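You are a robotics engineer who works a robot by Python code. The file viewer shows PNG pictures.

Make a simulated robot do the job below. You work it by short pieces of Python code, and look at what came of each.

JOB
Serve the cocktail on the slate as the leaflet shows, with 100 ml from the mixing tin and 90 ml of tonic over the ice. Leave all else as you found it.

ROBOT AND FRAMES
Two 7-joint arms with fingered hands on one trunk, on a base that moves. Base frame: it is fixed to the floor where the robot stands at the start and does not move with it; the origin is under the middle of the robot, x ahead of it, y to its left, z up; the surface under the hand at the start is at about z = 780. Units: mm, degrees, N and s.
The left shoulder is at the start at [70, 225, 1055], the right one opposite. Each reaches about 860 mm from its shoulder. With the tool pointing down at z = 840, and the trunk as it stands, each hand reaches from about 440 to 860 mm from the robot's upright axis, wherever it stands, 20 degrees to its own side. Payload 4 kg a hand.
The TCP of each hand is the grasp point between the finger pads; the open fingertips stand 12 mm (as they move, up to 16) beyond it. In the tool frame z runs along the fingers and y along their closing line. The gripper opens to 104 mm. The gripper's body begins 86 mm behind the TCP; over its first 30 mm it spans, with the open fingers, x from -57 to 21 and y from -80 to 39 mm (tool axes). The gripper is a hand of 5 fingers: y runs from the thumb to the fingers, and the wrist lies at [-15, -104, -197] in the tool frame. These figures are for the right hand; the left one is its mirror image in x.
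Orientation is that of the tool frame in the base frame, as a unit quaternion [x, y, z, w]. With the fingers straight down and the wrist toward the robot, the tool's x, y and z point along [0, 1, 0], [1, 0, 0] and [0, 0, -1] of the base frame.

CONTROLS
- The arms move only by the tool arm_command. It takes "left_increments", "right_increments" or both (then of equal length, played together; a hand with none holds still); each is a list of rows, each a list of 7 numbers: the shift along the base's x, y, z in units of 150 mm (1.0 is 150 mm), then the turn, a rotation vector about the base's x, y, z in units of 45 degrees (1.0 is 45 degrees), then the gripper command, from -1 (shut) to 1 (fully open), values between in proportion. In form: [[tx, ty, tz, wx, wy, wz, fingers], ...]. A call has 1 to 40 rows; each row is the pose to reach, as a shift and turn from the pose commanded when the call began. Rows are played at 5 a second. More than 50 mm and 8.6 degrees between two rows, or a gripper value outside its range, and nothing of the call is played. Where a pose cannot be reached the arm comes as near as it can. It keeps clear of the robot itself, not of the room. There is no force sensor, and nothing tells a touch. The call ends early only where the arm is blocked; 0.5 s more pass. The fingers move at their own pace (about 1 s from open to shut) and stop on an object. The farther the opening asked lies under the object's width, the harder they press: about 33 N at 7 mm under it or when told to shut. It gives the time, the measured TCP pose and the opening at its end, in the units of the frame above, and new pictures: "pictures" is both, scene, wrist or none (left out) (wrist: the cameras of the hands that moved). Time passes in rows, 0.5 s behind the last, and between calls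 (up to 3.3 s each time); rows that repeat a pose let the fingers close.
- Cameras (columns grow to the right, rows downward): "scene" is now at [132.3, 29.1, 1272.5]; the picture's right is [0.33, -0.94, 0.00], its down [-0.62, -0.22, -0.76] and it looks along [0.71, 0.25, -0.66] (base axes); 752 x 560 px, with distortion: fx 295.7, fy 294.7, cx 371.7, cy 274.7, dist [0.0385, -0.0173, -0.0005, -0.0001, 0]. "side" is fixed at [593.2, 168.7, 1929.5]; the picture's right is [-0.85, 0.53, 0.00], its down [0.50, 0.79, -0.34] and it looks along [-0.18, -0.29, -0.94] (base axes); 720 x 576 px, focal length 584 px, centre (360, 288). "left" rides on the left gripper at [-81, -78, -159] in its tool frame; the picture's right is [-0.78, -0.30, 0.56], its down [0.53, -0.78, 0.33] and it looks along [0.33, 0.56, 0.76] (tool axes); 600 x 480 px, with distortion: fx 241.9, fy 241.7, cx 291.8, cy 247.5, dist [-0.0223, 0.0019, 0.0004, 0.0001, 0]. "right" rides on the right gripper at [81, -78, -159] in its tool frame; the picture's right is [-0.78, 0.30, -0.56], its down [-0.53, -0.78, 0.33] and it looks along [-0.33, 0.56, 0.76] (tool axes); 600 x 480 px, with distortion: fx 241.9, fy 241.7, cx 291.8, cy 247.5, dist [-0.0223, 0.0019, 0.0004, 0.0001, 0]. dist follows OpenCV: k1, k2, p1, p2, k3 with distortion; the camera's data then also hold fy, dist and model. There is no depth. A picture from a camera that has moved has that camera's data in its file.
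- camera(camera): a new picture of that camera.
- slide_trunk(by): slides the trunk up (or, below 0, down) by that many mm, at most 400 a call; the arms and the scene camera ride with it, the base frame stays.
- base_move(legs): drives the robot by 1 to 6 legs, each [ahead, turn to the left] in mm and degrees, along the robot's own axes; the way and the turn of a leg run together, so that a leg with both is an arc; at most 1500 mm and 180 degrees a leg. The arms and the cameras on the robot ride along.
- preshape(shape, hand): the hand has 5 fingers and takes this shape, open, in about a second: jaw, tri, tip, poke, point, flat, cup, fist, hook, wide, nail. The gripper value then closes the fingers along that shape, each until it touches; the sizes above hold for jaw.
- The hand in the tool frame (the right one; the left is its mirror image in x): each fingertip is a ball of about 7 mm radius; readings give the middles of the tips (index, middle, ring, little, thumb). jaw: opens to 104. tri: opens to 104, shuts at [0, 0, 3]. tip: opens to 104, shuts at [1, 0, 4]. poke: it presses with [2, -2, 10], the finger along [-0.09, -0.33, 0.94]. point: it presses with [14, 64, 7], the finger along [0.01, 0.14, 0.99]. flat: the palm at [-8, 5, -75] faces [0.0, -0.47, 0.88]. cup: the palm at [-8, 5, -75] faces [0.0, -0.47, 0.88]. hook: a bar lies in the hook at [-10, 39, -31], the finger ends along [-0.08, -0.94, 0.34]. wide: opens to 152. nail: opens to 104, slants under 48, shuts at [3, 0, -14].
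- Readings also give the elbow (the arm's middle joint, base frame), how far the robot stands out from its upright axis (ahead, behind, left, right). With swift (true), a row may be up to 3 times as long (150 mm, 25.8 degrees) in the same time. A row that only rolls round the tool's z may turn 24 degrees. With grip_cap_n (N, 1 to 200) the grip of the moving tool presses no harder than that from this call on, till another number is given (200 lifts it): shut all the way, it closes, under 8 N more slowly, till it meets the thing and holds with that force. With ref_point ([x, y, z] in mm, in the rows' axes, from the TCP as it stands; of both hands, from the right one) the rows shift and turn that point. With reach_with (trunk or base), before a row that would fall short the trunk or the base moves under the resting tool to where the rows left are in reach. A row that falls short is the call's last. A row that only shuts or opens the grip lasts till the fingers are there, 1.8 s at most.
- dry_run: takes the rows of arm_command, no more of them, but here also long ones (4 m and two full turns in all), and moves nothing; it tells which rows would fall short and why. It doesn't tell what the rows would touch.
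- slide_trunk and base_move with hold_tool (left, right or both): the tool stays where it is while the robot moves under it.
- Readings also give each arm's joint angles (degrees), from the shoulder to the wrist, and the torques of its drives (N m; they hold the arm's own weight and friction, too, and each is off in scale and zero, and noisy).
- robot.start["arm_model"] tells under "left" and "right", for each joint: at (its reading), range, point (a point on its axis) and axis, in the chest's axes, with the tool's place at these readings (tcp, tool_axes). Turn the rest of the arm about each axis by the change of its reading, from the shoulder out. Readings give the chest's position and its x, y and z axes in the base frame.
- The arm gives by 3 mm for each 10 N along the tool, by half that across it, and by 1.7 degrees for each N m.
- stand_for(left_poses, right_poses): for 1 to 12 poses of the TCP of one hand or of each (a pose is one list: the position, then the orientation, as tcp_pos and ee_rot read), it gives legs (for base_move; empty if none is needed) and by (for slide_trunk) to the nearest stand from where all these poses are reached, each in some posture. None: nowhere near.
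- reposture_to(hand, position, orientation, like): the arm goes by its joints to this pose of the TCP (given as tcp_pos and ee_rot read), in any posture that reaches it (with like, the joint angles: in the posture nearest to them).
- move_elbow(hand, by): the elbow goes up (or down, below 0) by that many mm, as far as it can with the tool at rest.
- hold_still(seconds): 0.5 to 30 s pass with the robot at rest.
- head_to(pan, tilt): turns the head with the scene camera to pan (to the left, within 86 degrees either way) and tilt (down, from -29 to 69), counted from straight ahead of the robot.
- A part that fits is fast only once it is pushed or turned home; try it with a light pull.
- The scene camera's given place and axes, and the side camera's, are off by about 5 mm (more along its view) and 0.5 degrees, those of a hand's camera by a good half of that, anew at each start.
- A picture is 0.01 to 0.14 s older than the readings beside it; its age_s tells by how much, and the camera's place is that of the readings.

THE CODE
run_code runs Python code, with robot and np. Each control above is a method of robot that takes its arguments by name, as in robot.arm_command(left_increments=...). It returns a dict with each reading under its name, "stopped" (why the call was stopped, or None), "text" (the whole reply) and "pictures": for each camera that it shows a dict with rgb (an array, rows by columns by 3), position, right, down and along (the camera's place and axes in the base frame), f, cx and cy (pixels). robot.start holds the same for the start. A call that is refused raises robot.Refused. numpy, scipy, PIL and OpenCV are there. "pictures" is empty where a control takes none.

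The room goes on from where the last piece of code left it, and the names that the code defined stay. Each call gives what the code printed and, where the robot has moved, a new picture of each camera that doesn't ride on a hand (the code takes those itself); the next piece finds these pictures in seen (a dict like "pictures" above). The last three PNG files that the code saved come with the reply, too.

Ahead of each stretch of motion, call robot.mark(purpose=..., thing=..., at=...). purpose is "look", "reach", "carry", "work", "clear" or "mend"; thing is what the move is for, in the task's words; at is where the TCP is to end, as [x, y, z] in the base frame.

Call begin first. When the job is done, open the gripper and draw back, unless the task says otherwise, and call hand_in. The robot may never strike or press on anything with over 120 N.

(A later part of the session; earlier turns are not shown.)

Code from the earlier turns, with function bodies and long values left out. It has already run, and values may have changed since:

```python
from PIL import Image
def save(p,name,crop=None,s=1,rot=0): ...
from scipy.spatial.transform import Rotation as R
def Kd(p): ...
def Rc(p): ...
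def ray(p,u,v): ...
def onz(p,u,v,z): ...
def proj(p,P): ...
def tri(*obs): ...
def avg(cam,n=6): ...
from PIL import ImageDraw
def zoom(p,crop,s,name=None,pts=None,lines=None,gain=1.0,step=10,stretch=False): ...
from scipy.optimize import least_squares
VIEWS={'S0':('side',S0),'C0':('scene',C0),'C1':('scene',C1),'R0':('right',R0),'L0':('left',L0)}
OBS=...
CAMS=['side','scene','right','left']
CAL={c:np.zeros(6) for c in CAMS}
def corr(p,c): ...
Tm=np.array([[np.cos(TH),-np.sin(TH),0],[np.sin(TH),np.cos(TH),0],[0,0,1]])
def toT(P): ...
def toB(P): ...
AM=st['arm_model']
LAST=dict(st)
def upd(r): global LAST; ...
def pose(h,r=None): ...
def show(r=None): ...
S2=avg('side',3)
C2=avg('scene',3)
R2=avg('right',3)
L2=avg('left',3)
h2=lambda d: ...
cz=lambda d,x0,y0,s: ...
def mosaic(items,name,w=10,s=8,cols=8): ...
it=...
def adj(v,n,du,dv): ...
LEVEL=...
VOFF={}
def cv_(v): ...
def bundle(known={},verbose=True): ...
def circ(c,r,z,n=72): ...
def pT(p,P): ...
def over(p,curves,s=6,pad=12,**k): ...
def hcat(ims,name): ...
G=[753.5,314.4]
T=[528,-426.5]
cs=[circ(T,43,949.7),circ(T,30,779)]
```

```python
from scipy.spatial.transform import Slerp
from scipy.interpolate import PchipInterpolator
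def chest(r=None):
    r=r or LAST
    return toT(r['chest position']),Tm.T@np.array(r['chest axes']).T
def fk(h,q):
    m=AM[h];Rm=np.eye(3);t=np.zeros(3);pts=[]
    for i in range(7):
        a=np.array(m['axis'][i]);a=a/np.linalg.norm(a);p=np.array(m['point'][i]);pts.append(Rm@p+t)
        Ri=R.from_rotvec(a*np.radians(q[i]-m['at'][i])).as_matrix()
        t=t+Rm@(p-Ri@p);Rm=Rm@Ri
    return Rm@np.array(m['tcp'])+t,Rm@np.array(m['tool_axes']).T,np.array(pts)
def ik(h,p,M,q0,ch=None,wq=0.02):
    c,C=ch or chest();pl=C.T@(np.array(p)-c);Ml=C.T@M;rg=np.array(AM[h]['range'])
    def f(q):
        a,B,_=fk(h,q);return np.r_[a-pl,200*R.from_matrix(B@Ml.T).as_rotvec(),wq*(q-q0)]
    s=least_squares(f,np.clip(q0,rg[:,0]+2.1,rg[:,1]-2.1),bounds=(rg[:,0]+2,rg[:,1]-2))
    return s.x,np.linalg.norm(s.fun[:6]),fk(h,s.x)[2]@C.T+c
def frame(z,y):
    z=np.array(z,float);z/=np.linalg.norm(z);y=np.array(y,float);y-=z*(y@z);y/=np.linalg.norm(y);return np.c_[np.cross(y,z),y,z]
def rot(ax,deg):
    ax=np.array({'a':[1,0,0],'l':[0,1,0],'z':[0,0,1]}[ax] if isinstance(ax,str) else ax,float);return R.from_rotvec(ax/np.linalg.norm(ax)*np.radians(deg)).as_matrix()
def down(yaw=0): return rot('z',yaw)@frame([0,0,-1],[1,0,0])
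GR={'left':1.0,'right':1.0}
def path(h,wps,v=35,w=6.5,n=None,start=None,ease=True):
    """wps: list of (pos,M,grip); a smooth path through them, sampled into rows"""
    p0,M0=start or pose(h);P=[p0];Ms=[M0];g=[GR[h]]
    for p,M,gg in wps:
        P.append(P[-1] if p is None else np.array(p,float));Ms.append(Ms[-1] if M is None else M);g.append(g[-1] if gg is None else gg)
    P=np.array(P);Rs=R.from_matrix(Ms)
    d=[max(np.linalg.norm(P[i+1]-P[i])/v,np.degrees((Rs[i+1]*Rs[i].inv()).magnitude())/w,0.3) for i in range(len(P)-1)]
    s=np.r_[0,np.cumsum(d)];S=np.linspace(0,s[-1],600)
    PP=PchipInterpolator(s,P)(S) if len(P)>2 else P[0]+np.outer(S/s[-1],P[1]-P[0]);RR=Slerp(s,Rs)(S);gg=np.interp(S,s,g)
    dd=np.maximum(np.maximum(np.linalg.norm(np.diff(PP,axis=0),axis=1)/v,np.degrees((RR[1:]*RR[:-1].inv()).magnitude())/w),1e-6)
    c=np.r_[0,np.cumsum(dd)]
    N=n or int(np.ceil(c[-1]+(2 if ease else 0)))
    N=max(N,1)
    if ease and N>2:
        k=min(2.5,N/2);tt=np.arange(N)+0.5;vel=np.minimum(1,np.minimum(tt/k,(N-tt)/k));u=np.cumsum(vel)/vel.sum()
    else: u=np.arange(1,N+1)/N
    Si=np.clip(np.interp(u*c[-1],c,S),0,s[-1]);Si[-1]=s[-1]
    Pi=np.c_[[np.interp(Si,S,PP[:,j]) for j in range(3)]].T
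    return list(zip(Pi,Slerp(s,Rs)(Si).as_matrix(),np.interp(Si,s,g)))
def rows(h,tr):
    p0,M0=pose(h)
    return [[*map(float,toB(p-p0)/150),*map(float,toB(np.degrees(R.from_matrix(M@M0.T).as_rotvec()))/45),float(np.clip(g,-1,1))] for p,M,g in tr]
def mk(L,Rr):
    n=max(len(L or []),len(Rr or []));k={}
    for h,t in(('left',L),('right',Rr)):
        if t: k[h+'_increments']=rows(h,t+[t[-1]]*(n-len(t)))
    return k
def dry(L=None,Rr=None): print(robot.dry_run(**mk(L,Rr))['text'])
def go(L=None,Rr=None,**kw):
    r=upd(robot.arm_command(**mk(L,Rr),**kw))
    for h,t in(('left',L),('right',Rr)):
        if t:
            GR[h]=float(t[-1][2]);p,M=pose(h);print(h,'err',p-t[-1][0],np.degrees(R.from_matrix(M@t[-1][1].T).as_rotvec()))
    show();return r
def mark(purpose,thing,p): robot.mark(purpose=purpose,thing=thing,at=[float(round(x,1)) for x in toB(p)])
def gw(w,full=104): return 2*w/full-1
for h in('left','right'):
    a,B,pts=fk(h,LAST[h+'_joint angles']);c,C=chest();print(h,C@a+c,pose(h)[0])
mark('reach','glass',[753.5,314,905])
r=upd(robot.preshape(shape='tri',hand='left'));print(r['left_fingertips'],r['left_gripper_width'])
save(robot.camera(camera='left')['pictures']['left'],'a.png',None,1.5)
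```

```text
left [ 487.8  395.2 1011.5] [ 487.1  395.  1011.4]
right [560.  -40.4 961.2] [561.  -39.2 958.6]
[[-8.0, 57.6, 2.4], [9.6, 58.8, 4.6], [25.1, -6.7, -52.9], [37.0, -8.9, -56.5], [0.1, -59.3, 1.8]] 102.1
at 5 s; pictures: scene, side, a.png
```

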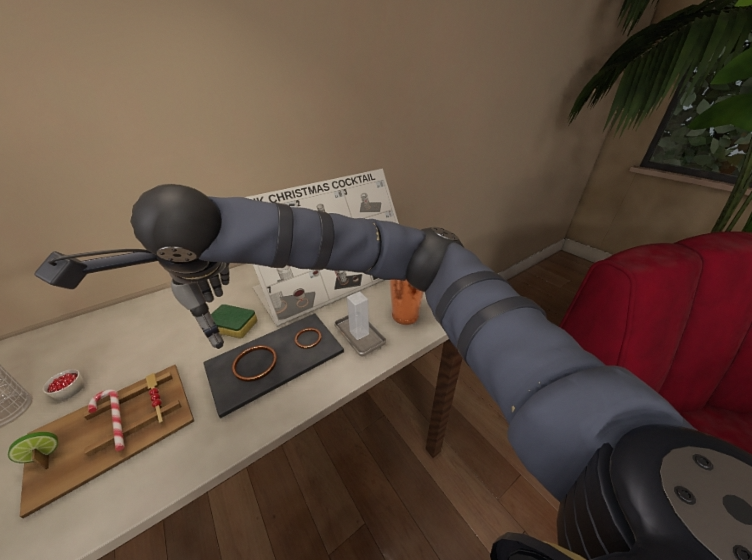

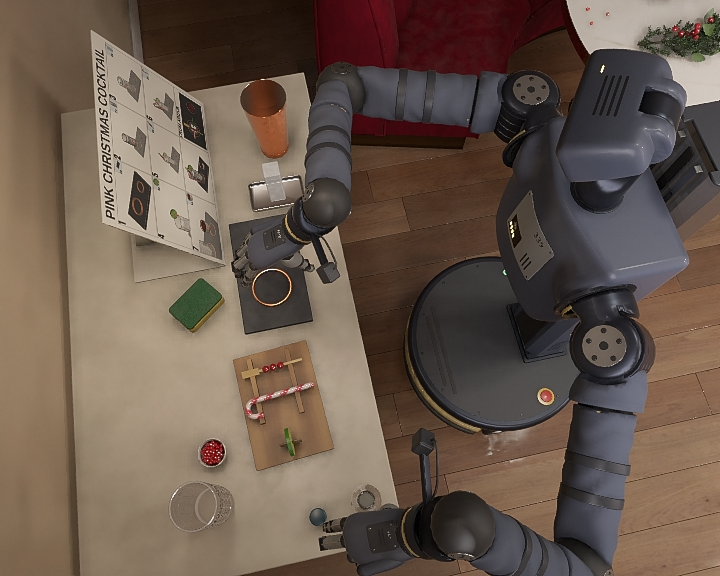

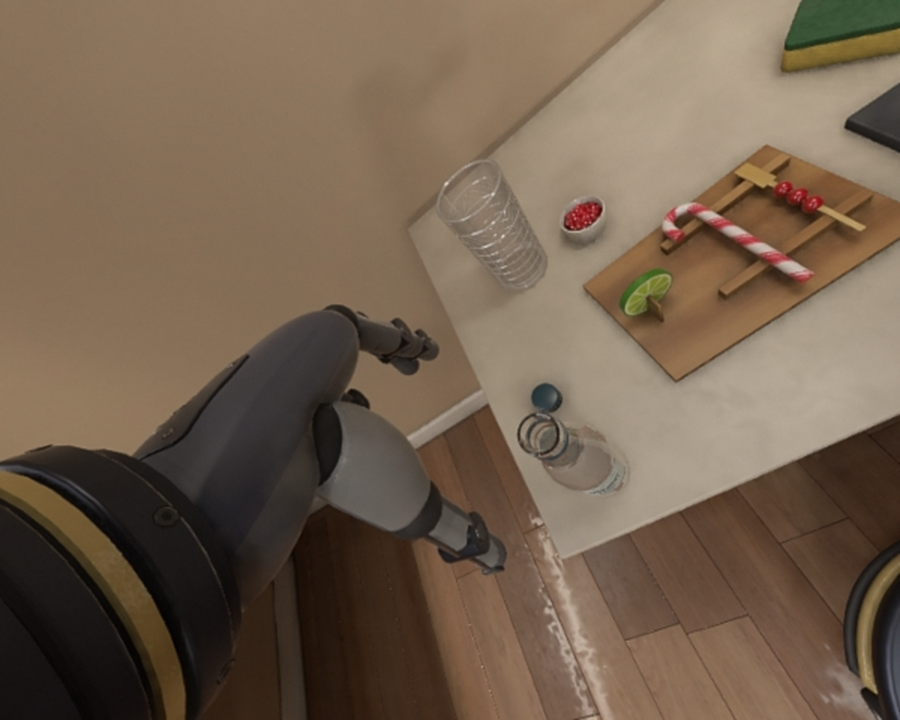

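```python
def segd(a,b,c,d):
    t=np.linspace(0,1,30)[:,None];A=a+(b-a)*t;B=np.array(c)+(np.array(d)-np.array(c))*t
    return np.linalg.norm(A[:,None]-B[None],axis=2).min()
OBST={'bottle':([482,361,790],[482,361,943],17),'tin':([528,-426.5,800],[528,-426.5,925],46)}
def sim(h,tr,q=None,ch=None,every=1,pr=True):
    q=np.array(LAST[h+'_joint angles'] if q is None else q,float)
    for i,(p,M,g) in enumerate(tr):
        q,e,pts=ik(h,p,M,q,ch,wq=0.05)
        cl={k:int(min(segd(pts[3],pts[5],a,b),segd(pts[1],pts[3],a,b))-r_-50) for k,(a,b,r_) in OBST.items()}
        if pr and (i%every==0 or i==len(tr)-1 or e>1): print(i,p,'q',q.round(0),'e',round(e,1),'el',pts[3].round(0),'wr',pts[5].round(0),{k:v for k,v in cl.items() if v<100})
    return q
G=np.array([753.5,314.4]);BIG=np.array([585.3,-81.0]);ICE=np.array([541,-299.])
tl=path('left',[([690,330,1005],down(),1),([*G,965],down(),1),([*G,910],down(),1),([*G,960],down(),1),([690,200,1030],down(),1),([*BIG,980],down(),1),([*BIG,921],down(),1)])
sim('left',tl,every=3)
tr=path('right',[([545,-230,965],down(1),.5),([*ICE,935],down(1),.1),([*ICE,880],down(1),.1),([*ICE,1000],down(1),.1),([*BIG,1070],down(1),.1),([*BIG,935],down(1),.1)])
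sim('right',tr,every=3)
dry(tl,tr)
```

```text
0 [ 493.9  392.6 1011.1] q [  55.   63.  -13.  111.   68. -105.   25.] e 0.0 el [207. 517. 982.] wr [ 389.  407. 1208.] {}
3 [ 579.4  363.1 1010.1] q [  67.   50.  -25.   96.   56. -103.   21.] e 0.0 el [279. 471. 985.] wr [ 475.  378. 1207.] {}
6 [ 679.2  332.9 1005.7] q [ 77.  36. -33.  72.  47. -95.  14.] e 0.0 el [ 340.  411. 1010.] wr [ 575.  348. 1203.] {'bottle': 79}
9 [753.5 314.4 952.6] q [ 80.  26. -37.  51.  43. -81.   8.] e 0.0 el [ 370.  359. 1018.] wr [ 649.  329. 1150.] {'bottle': 48}
12 [752.  311.8 971.2] q [ 82.  26. -37.  50.  43. -83.   8.] e 0.0 el [ 372.  357. 1028.] wr [ 647.  327. 1169.] {'bottle': 59}
15 [ 708.3  235.7 1023.6] q [ 83.  24. -38.  66.  42. -95.  21.] e 0.0 el [ 376.  347. 1033.] wr [ 604.  251. 1221.] {'bottle': 70}
18 [ 665.3  141.4 1028.2] q [  81.   18.  -41.   78.   40. -103.   34.] e 0.0 el [ 387.  314. 1023.] wr [ 561.  156. 1225.] {'bottle': 65}
21 [ 628.8   44.1 1019.9] q [  81.    9.  -45.   82.   36. -108.   44.] e 0.0 el [ 397.  260. 1018.] wr [ 524.   59. 1217.] {'bottle': 84}
24 [ 594.9  -52.7 1001. ] q [  81.   -3.  -49.   80.   32. -110.   54.] e 0.0 el [ 397.  195. 1015.] wr [ 490.  -38. 1198.] {}
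27 [585.3 -81.  928. ] q [  73.   -4.  -55.   82.   28. -106.   58.] e 0.0 el [387. 187. 971.] wr [ 481.  -66. 1125.] {}
28 [585.3 -81.  921. ] q [  72.   -4.  -55.   83.   28. -105.   59.] e 0.0 el [386. 188. 967.] wr [ 481.  -66. 1118.] {}
0 [560.4 -46.4 959.2] q [  87.   24.  -69.  103. -125.  100. -111.] e 0.0 el [ 379. -342. 1048.] wr [ 456.  -61. 1156.] {}
3 [ 552.1 -136.1  964.2] q [  85.   39.  -65.  110. -121.   97. -118.] e 0.0 el [ 339. -417. 1042.] wr [ 448. -152. 1161.] {}
6 [ 544.4 -239.9  964.3] q [  82.   55.  -60.  113. -115.   91. -130.] e 0.0 el [ 272. -486. 1038.] wr [ 440. -257. 1162.] {}
9 [ 541.  -299.   899.9] q [  73.   66.  -62.  115. -117.   78. -135.] e 0.0 el [ 215. -520. 1021.] wr [ 437. -316. 1097.] {}
12 [ 541.  -299.   964.3] q [  80.   64.  -58.  112. -111.   86. -138.] e 0.0 el [ 231. -513. 1039.] wr [ 437. -316. 1161.] {}
15 [ 552.1 -244.2 1034.5] q [  91.   52.  -58.  106. -110.   97. -134.] e 0.0 el [ 289. -473. 1069.] wr [ 448. -261. 1232.] {}
18 [ 572.3 -145.1 1058.9] q [  96.   35.  -62.   98. -113.  101. -126.] e 0.0 el [ 348. -399. 1096.] wr [ 468. -162. 1256.] {}
21 [ 585.3  -81.  1032.2] q [  95.   26.  -66.   95. -118.  100. -121.] e 0.0 el [ 373. -354. 1091.] wr [ 481.  -98. 1229.] {}
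24 [585.3 -81.  941.9] q [  86.   29.  -70.  101. -125.   93. -117.] e 0.0 el [ 367. -370. 1042.] wr [ 481.  -98. 1139.] {}
25 [585.3 -81.  935. ] q [  85.   29.  -70.  101. -125.   93. -116.] e 0.0 el [ 366. -371. 1038.] wr [ 481.  -98. 1132.] {}
left hand would fall short: row 26, 27, 28, 29 (row 26: the arm would meet the other arm; short by 37.0 mm and 0.0 degrees; the last pose is in reach with the trunk moved by -150.0 mm; with reach_with the robot looks for a place from which the rows are in reach)
left fingertips at the last pose, as now bent (base frame): [[572.0, -308.0, 918.0], [579.0, -292.0, 917.0], [523.0, -254.0, 975.0], [525.0, -242.0, 978.0], [464.0, -259.0, 919.0]]
right fingertips at the last pose, as now bent (base frame): [[575.0, -294.0, 933.0], [571.0, -310.0, 932.0], [565.0, -326.0, 936.0], [558.0, -340.0, 955.0], [463.0, -261.0, 934.0]]
at 5 s; pictures: scene, side
```

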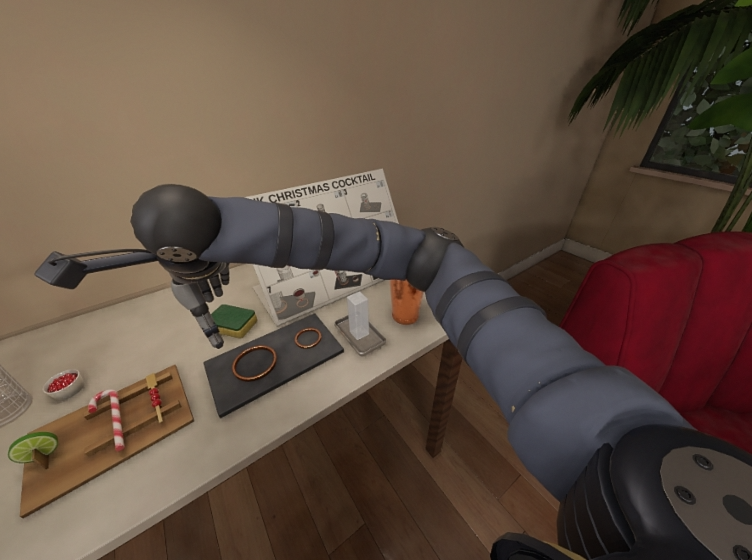

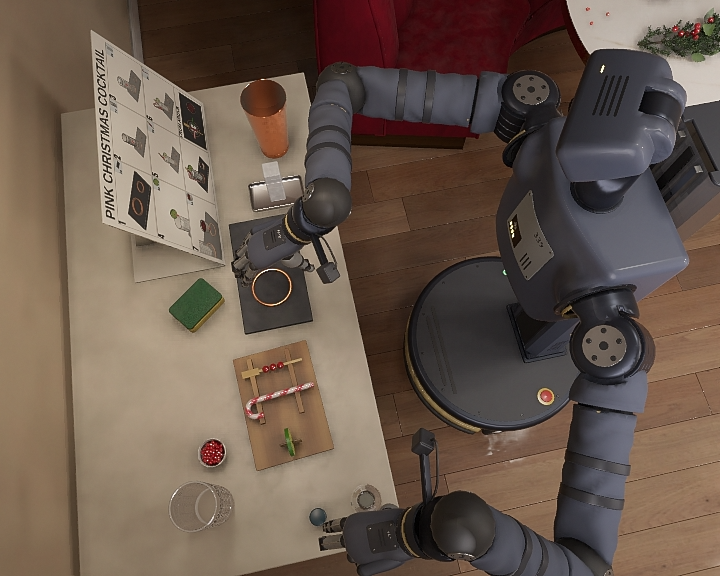

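```python
mark('reach','ice',[*ICE,880])
r=upd(robot.preshape(shape='tri',hand='right'));print(r['right_fingertips'],r['right_gripper_width'])
mark('reach','glass',[*G,910])
tl=path('left',[([700,328,1000],down(),1),([*G,950],down(),1)])
tr=path('right',[([545,-240,960],down(1),gw(70)),([*ICE,930],down(1),gw(56))],n=len(tl))
r=go(tl,tr,pictures='wrist')
L3=avg('left',2);R3=avg('right',2);S3=avg('side',2);C3=avg('scene',2)
print(r['left_fingertips'],r['right_fingertips'])
def tips(h,r=None):
    r=r or LAST;p,M=pose(h,r);return np.array(r[h+'_fingertips'])@M.T+p
def cam(p,c): return corr(p,c)
zoom(L3,(150,100,500,480),3,'a.png',lines=[pT(cam(L3,'left'),c) for c in(circ(G,39,928),circ(G,33,779))],pts=pT(cam(L3,'left'),tips('left')),step=50)
def box(c,w,z0,z1,yaw=0):
    k=np.array([[1,1,0],[1,-1,0],[-1,-1,0],[-1,1,0],[1,1,0]])*w/2@rot('z',yaw).T+[*c,0]
    return [k+[0,0,z1],k+[0,0,z0]]
zoom(R3,(100,100,450,480),3,'b.png',lines=[pT(cam(R3,'right'),c) for c in box(ICE,32,785.5,888.3,1)],pts=pT(cam(R3,'right'),tips('right')),step=50)
save(R3,'c.png',None,2)
```

```text
[[8.2, 58.3, 3.4], [-9.0, 59.5, 4.0], [-25.0, -7.3, -52.9], [-37.0, -9.5, -56.9], [0.0, -60.3, 2.6]] 102.1
left err [-1.1 -0.1  1.3] [0.1 0.1 0. ]
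right err [-0.8 -0.9  1.3] [ 0.2 -0.1  0. ]
t 8.2 base [0.8, -0.6, -20.3] chest [-0.1, -0.6, 1053.7]
left [752.4 314.3 951.3] z [-0.0, 0.0, -1.0] y [1.0, 0.0, -0.0] w 102.1 tri q [80.4, 26.7, -39.6, 50.4, 44.3, -80.5, 8.8] el [ 370.5  362.7 1018.8]
right [ 540.2 -299.9  931.3] z [0.0, 0.0, -1.0] y [1.0, 0.02, 0.0] w 55.8 tri q [76.8, 65.6, -60.0, 113.6, -113.7, 81.7, -136.5] el [ 220.7 -517.5 1029.4]
[[-8.0, 57.6, 2.4], [9.6, 58.8, 4.6], [24.9, -7.5, -55.3], [36.0, -8.2, -61.1], [0.1, -59.3, 1.8]] [[9.5, 34.9, 3.4], [-9.6, 35.4, 4.1], [-25.2, -7.0, -55.8], [-37.0, -7.7, -62.1], [0.3, -35.7, 2.8]]
at 8 s; pictures: scene, side, a.png, b.png, c.png
```

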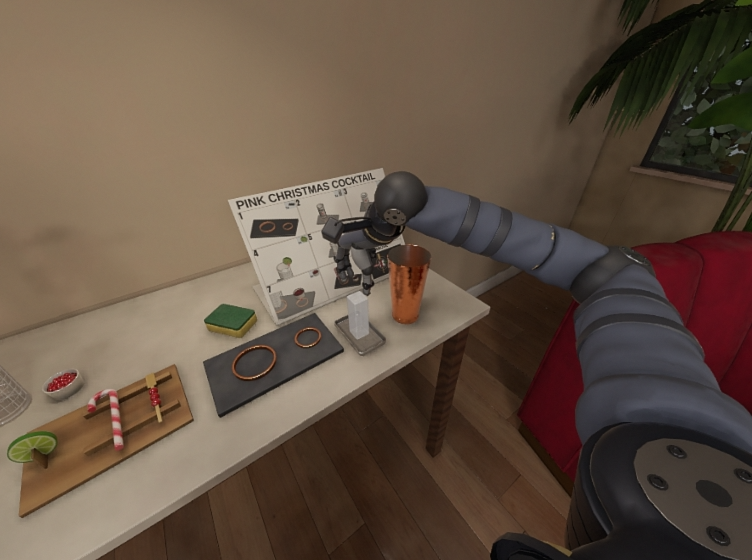

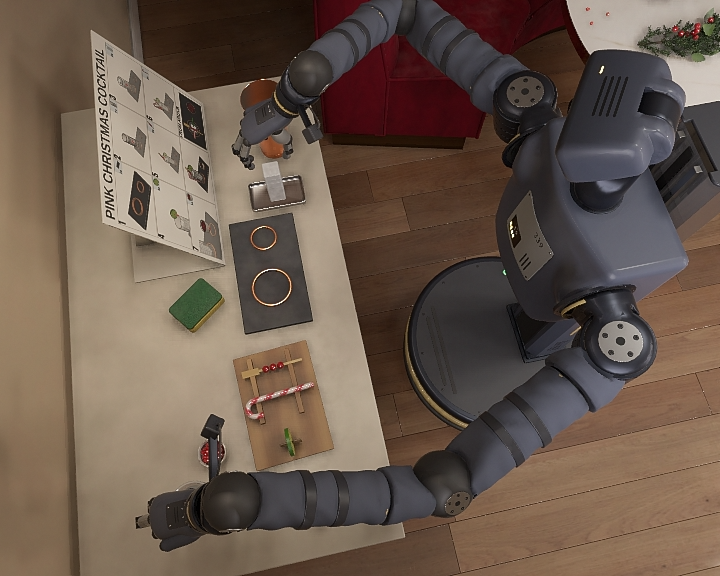

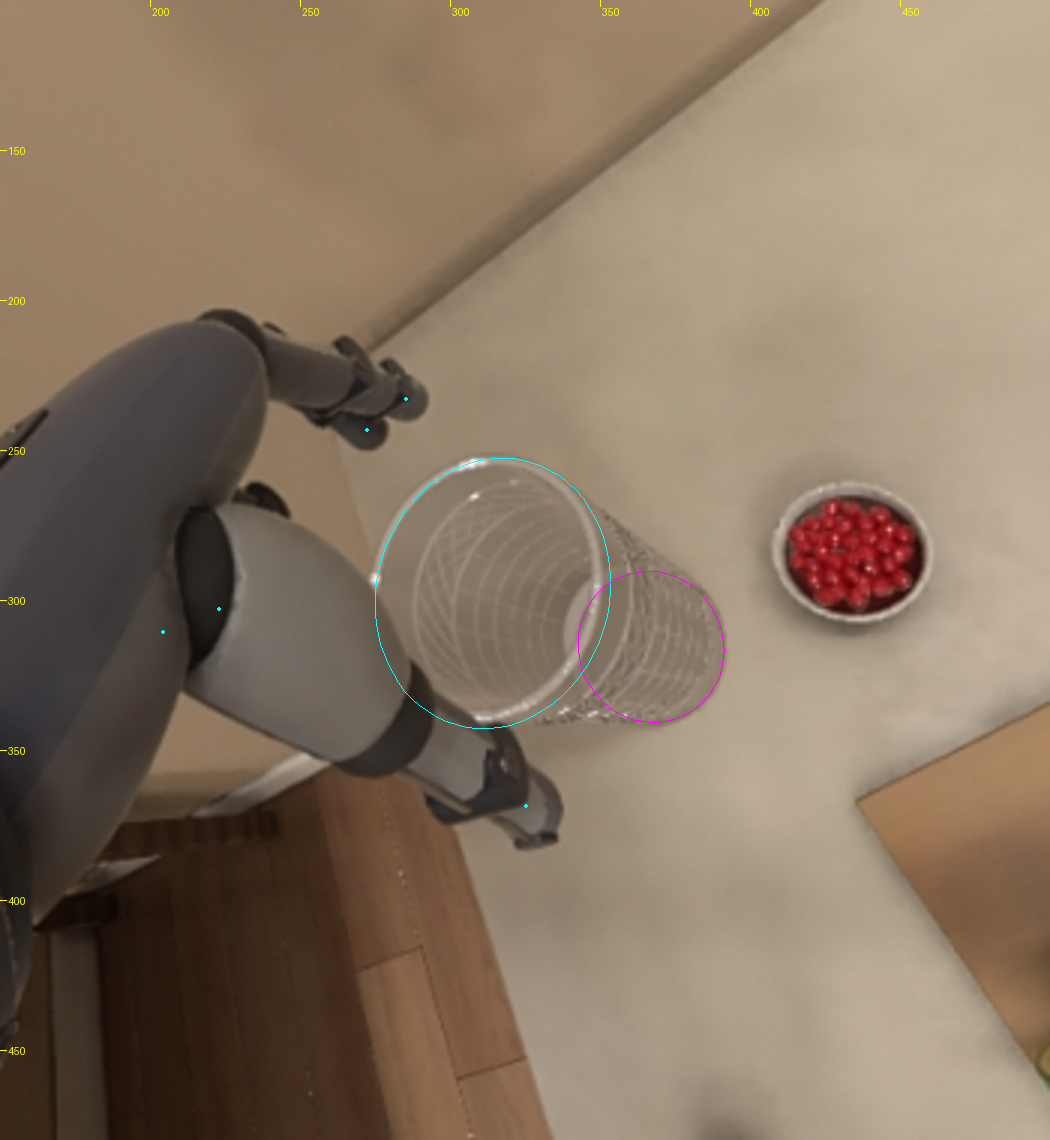

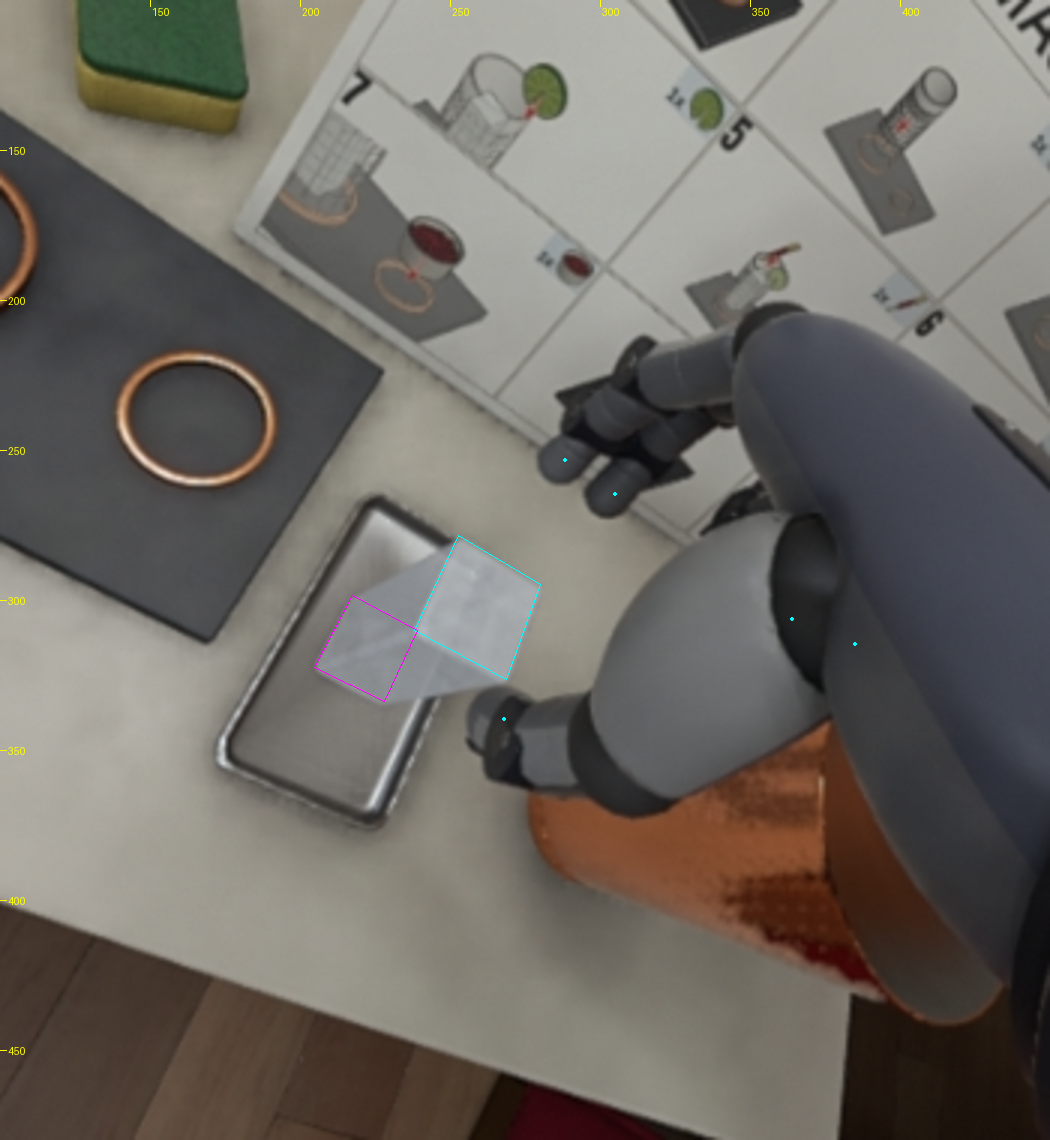

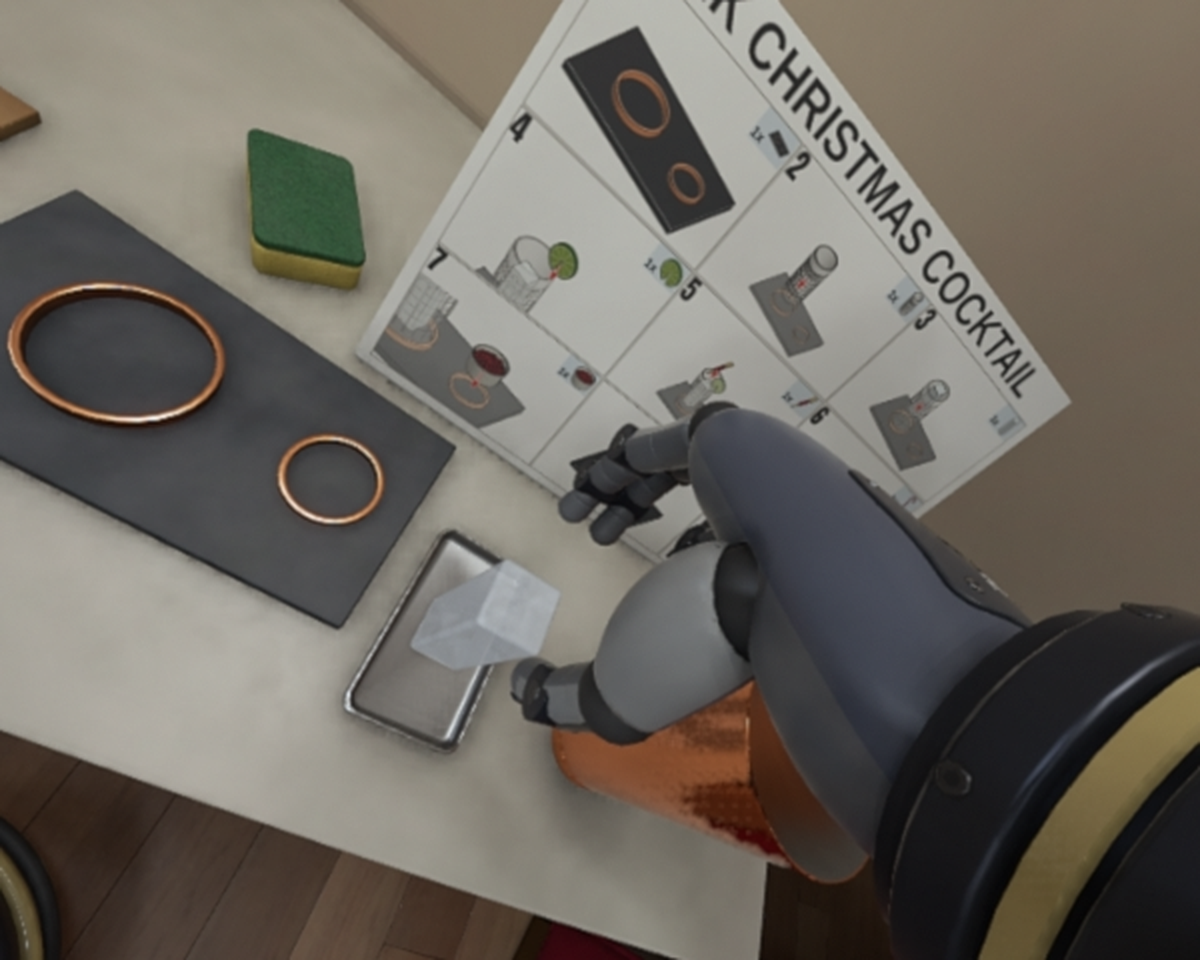

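```python
G=np.array([754.0,315.0])
mark('reach','glass',[*G,912])
tl=path('left',[([*G,911],down(),gw(98))],v=15)
tl+= [(tl[-1][0],tl[-1][1],gw(62))]*3
r=go(tl,None,grip_cap_n=20)
print(r['left_fingertips'])
L4=avg('left',2)
zoom(L4,(150,100,500,480),3,'a.png',lines=[pT(cam(L4,'left'),c) for c in(circ(G,38.7,929),circ(G,33,779))],pts=pT(cam(L4,'left'),tips('left')),step=50)
```

```text
left err [ 2.7 -0.5 -1.3] [ 0.1 -0.1  0.1]
t 11.1 base [0.8, -0.6, -20.3] chest [0.0, -0.6, 1053.7]
left [756.7 314.5 909.7] z [0.0, 0.0, -1.0] y [1.0, 0.0, 0.0] w 70.2 tri q [75.7, 27.3, -39.3, 52.1, 43.6, -77.1, 9.6] el [363.4 365.1 995.2]
right [ 540.3 -299.8  931.5] z [0.0, 0.0, -1.0] y [1.0, 0.02, 0.0] w 55.6 tri q [76.9, 65.6, -60.1, 113.6, -113.8, 81.7, -136.5] el [ 223.4 -518.9 1028.9]
[[-9.4, 42.0, 4.6], [8.6, 41.9, 3.4], [24.7, -6.8, -63.1], [37.0, -6.4, -67.9], [0.2, -41.8, 3.2]]
at 11 s; pictures: scene, side, a.png
```

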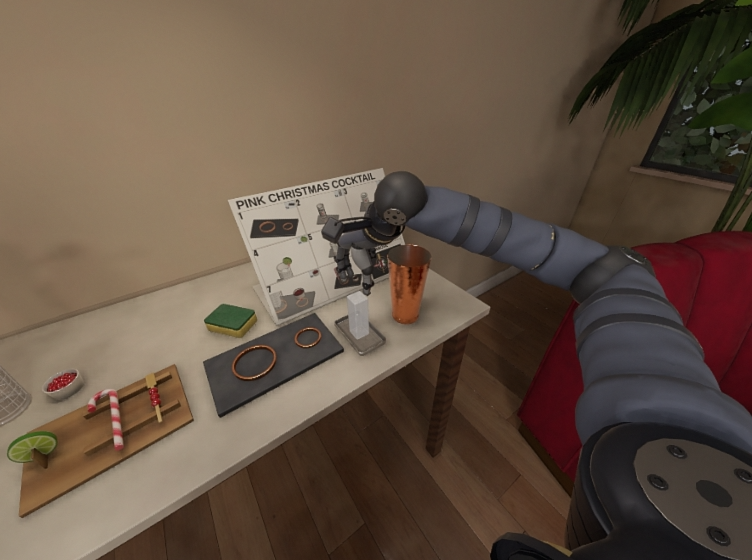

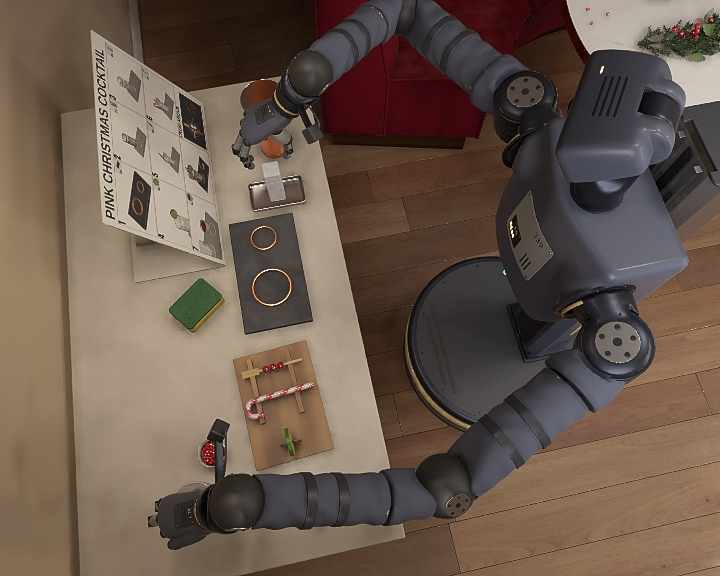

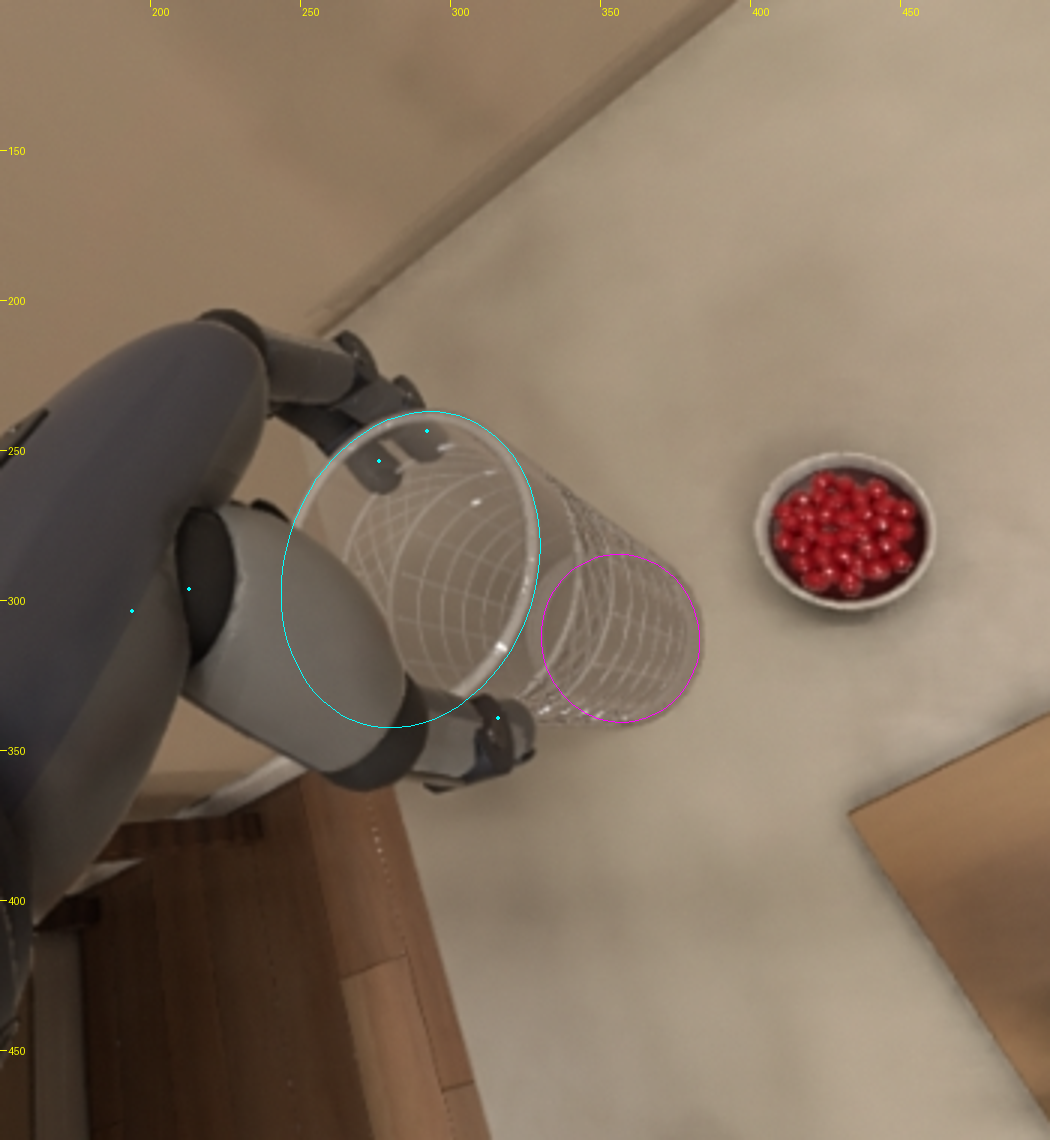

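```python
pG,MG=pose('left');glass_in_tool=MG.T@(np.array([*G,778.5])-pG);print(glass_in_tool)
Mp=down(-30);pp=np.array([*BIG,789.])-Mp@glass_in_tool
mark('carry','glass',pp)
tl=path('left',[([755,312,950],down(),None),([725,240,985],down(-4),None),([620,0,980],down(-25),None),(pp+[0,0,26],Mp,None)],v=32)
sim('left',tl,every=3)
r=go(tl,None)
L5=avg('left',2);S5=avg('side',2);C5=avg('scene',2);R5=avg('right',2)
p,M=pose('left');gb=p+M@glass_in_tool;print(gb)
cs=[circ(gb,38.7,gb[2]+150.5),circ(gb,33,gb[2]),circ(BIG,39.5,797)]
hcat([over(cam(L5,'left'),cs,4),over(cam(C5,'scene'),cs,6),over(cam(S5,'side'),cs,6)],'a.png')
over(cam(R5,'right'),cs,4).save('b.png')
```

```text
[  0.3  -2.9 131.2]
0 [756.7 314.4 915.9] q [ 77.  27. -39.  51.  44. -77.   9.] e 0.0 el [365. 363. 999.] wr [ 652.  329. 1113.] {'bottle': 28}
3 [740.7 278.  976.7] q [ 81.  26. -39.  56.  45. -85.  12.] e 0.0 el [ 372.  355. 1023.] wr [ 637.  297. 1174.] {'bottle': 57}
6 [704.4 192.6 984.8] q [ 79.  23. -40.  70.  45. -91.  19.] e 0.0 el [ 376.  342. 1008.] wr [ 603.  222. 1182.] {'bottle': 54}
9 [666.3 107.1 983.6] q [ 77.  18. -42.  79.  46. -95.  23.] e 0.0 el [383. 315. 996.] wr [ 570.  150. 1181.] {'bottle': 54}
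12 [628.8  21.2 980.9] q [ 76.  11. -45.  83.  47. -96.  26.] e 0.0 el [391. 275. 991.] wr [ 539.   76. 1178.] {'bottle': 67}
15 [595.6 -61.8 957.5] q [ 75.   3. -49.  83.  44. -95.  30.] e 0.0 el [392. 229. 980.] wr [ 511.    1. 1155.] {'bottle': 96}
17 [587.7 -82.7 946.2] q [ 74.   1. -51.  83.  43. -94.  31.] e 0.0 el [391. 217. 975.] wr [ 505.  -18. 1143.] {}
left err [-0.7  0.1  0.8] [-0.1  0.2 -0.2]
t 15.1 base [0.8, -0.6, -20.3] chest [-0.0, -0.8, 1053.4]
left [586.9 -82.6 947. ] z [-0.0, -0.0, -1.0] y [0.86, -0.5, -0.0] w 70.3 tri q [76.2, 3.3, -54.4, 83.4, 46.9, -91.2, 33.0] el [391.4 226.8 985.4]
right [ 540.3 -300.1  931.5] z [0.0, 0.0, -1.0] y [1.0, 0.02, 0.0] w 55.6 tri q [76.7, 65.7, -60.1, 113.7, -113.9, 81.5, -136.4] el [ 219.  -519.5 1029.4]
[584.2 -81.2 815.8]
at 15 s; pictures: scene, side, a.png, b.png
```

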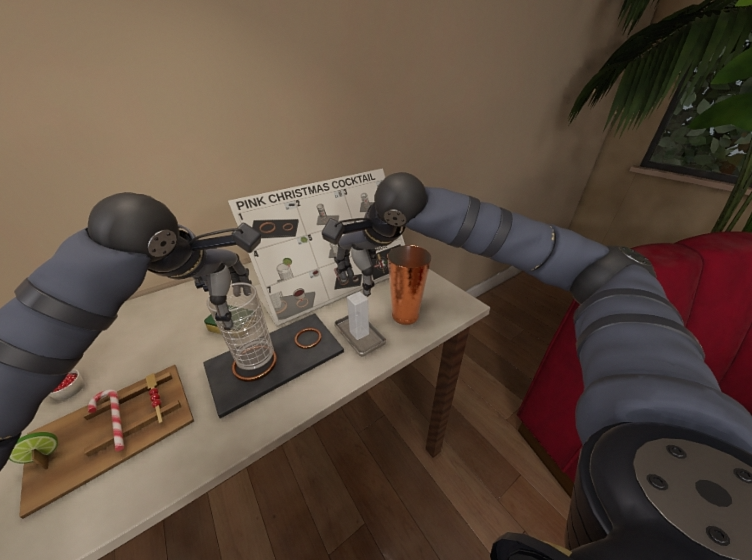

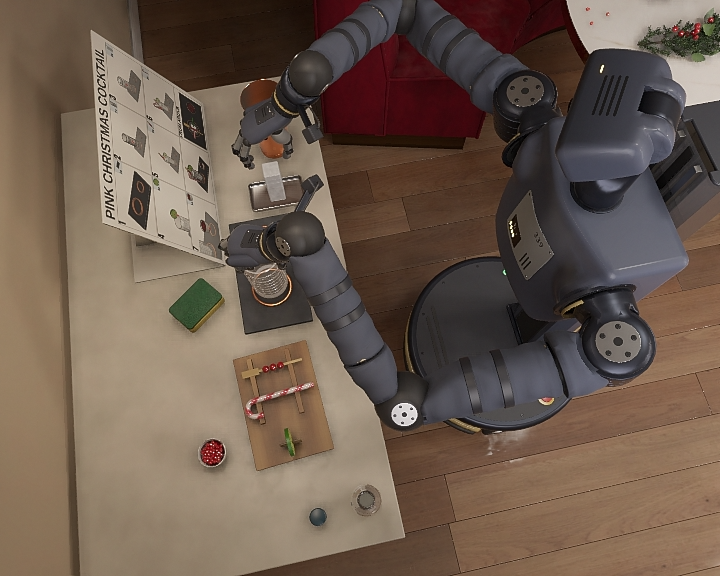

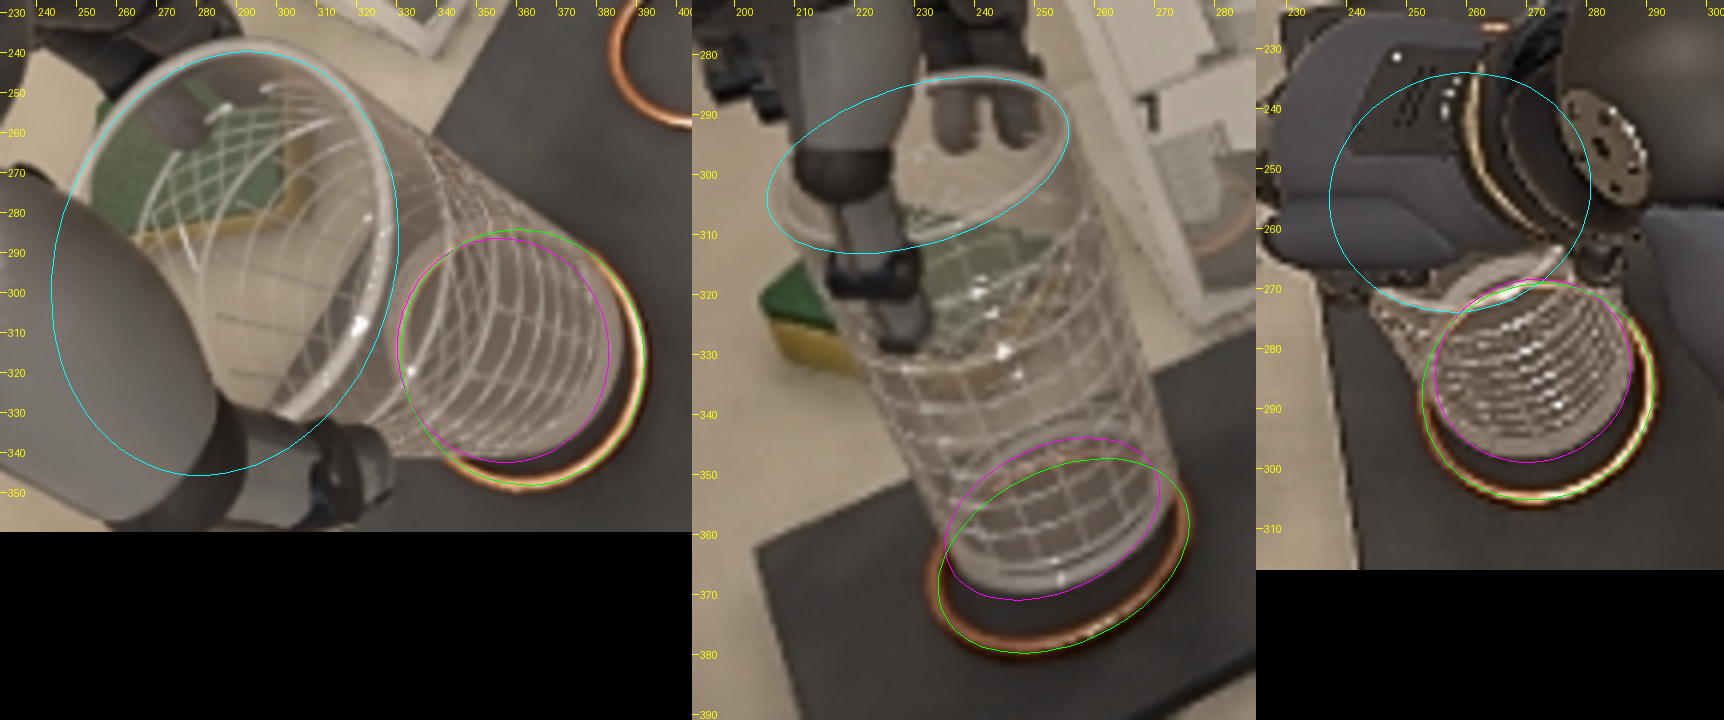

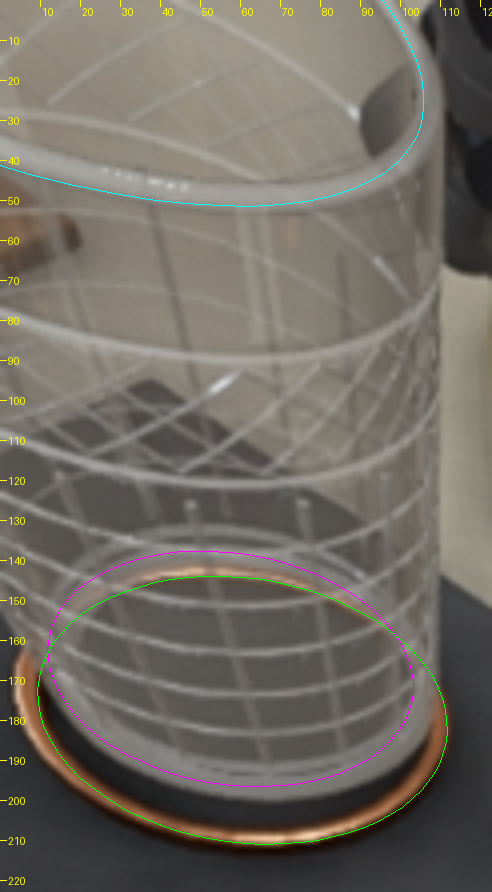

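```python
def vcam(h,p,M):
    # hand camera for a planned pose
    src={'left':(L5,),'right':(R5,)}[h][0];p0,M0=POSE5[h];q=dict(cam(src,h))
    D=M@M0.T;q['position']=toB(p+D@(toT(q['position'])-p0))
    for k in('right','down','along'): q[k]=toB(D@toT(q[k]))
    return q
POSE5={h:pose(h) for h in('left','right')}
for p,M in(([530,90,900],down(-30)),([520,90,870],down(-40)),([530,80,870],down(-45)),([530,70,880],rot([.64,.77,0],-15)@down(-40))):
    q=vcam('left',np.array(p),M);print(toT(q['position']),pT(q,[[*BIG,990],[*BIG,939],[*BIG,860],[*BIG,790]]).round().tolist())
p,M=pose('left');pd=p+[0.3,1.5,-28.5]
mark('carry','glass',pd)
tl=path('left',[(pd,Mp,None)],v=8)
r=go(tl,None)
L6=avg('left',2);C6=avg('scene',2);R6=avg('right',2);S6=avg('side',2)
p,M=pose('left');gb=p+M@glass_in_tool;print(gb)
cs=[circ(gb,38.7,gb[2]+150.5),circ(gb,33,gb[2]),circ(BIG,39.5,797)]
hcat([over(cam(L6,'left'),cs,4),over(cam(C6,'scene'),cs,6),over(cam(R6,'right'),cs,4)],'a.png')
```

```text
[ 420.    59.2 1060.6] [[300.0, 5.0], [333.0, 71.0], [365.0, 135.0], [383.0, 172.0]]
[ 406.4   78.7 1030.6] [[228.0, -10.0], [274.0, 57.0], [319.0, 124.0], [344.0, 162.0]]
[ 415.8   78.7 1030.6] [[215.0, 9.0], [263.0, 73.0], [310.0, 136.0], [337.0, 173.0]]
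[ 386.5   83.5 1014.3] [[264.0, 63.0], [300.0, 113.0], [341.0, 170.0], [367.0, 207.0]]
left err [-1.3  1.8  9.7] [-0.8 -0.7  0. ]
t 16.8 base [0.8, -0.6, -20.3] chest [-1.5, 1.4, 1055.1]
left [585.9 -79.3 928.2] z [0.01, -0.01, -1.0] y [0.87, -0.5, 0.02] w 68.7 tri q [73.6, 4.5, -55.1, 85.1, 45.2, -89.2, 33.3] el [387.4 233.8 972.7]
right [ 538.6 -299.8  932.4] z [0.0, 0.0, -1.0] y [1.0, 0.02, 0.0] w 55.6 tri q [76.6, 65.7, -60.1, 113.7, -113.9, 81.4, -136.4] el [ 219.  -519.5 1029.4]
[585.1 -79.5 797. ]
at 17 s; pictures: scene, side, a.png
```

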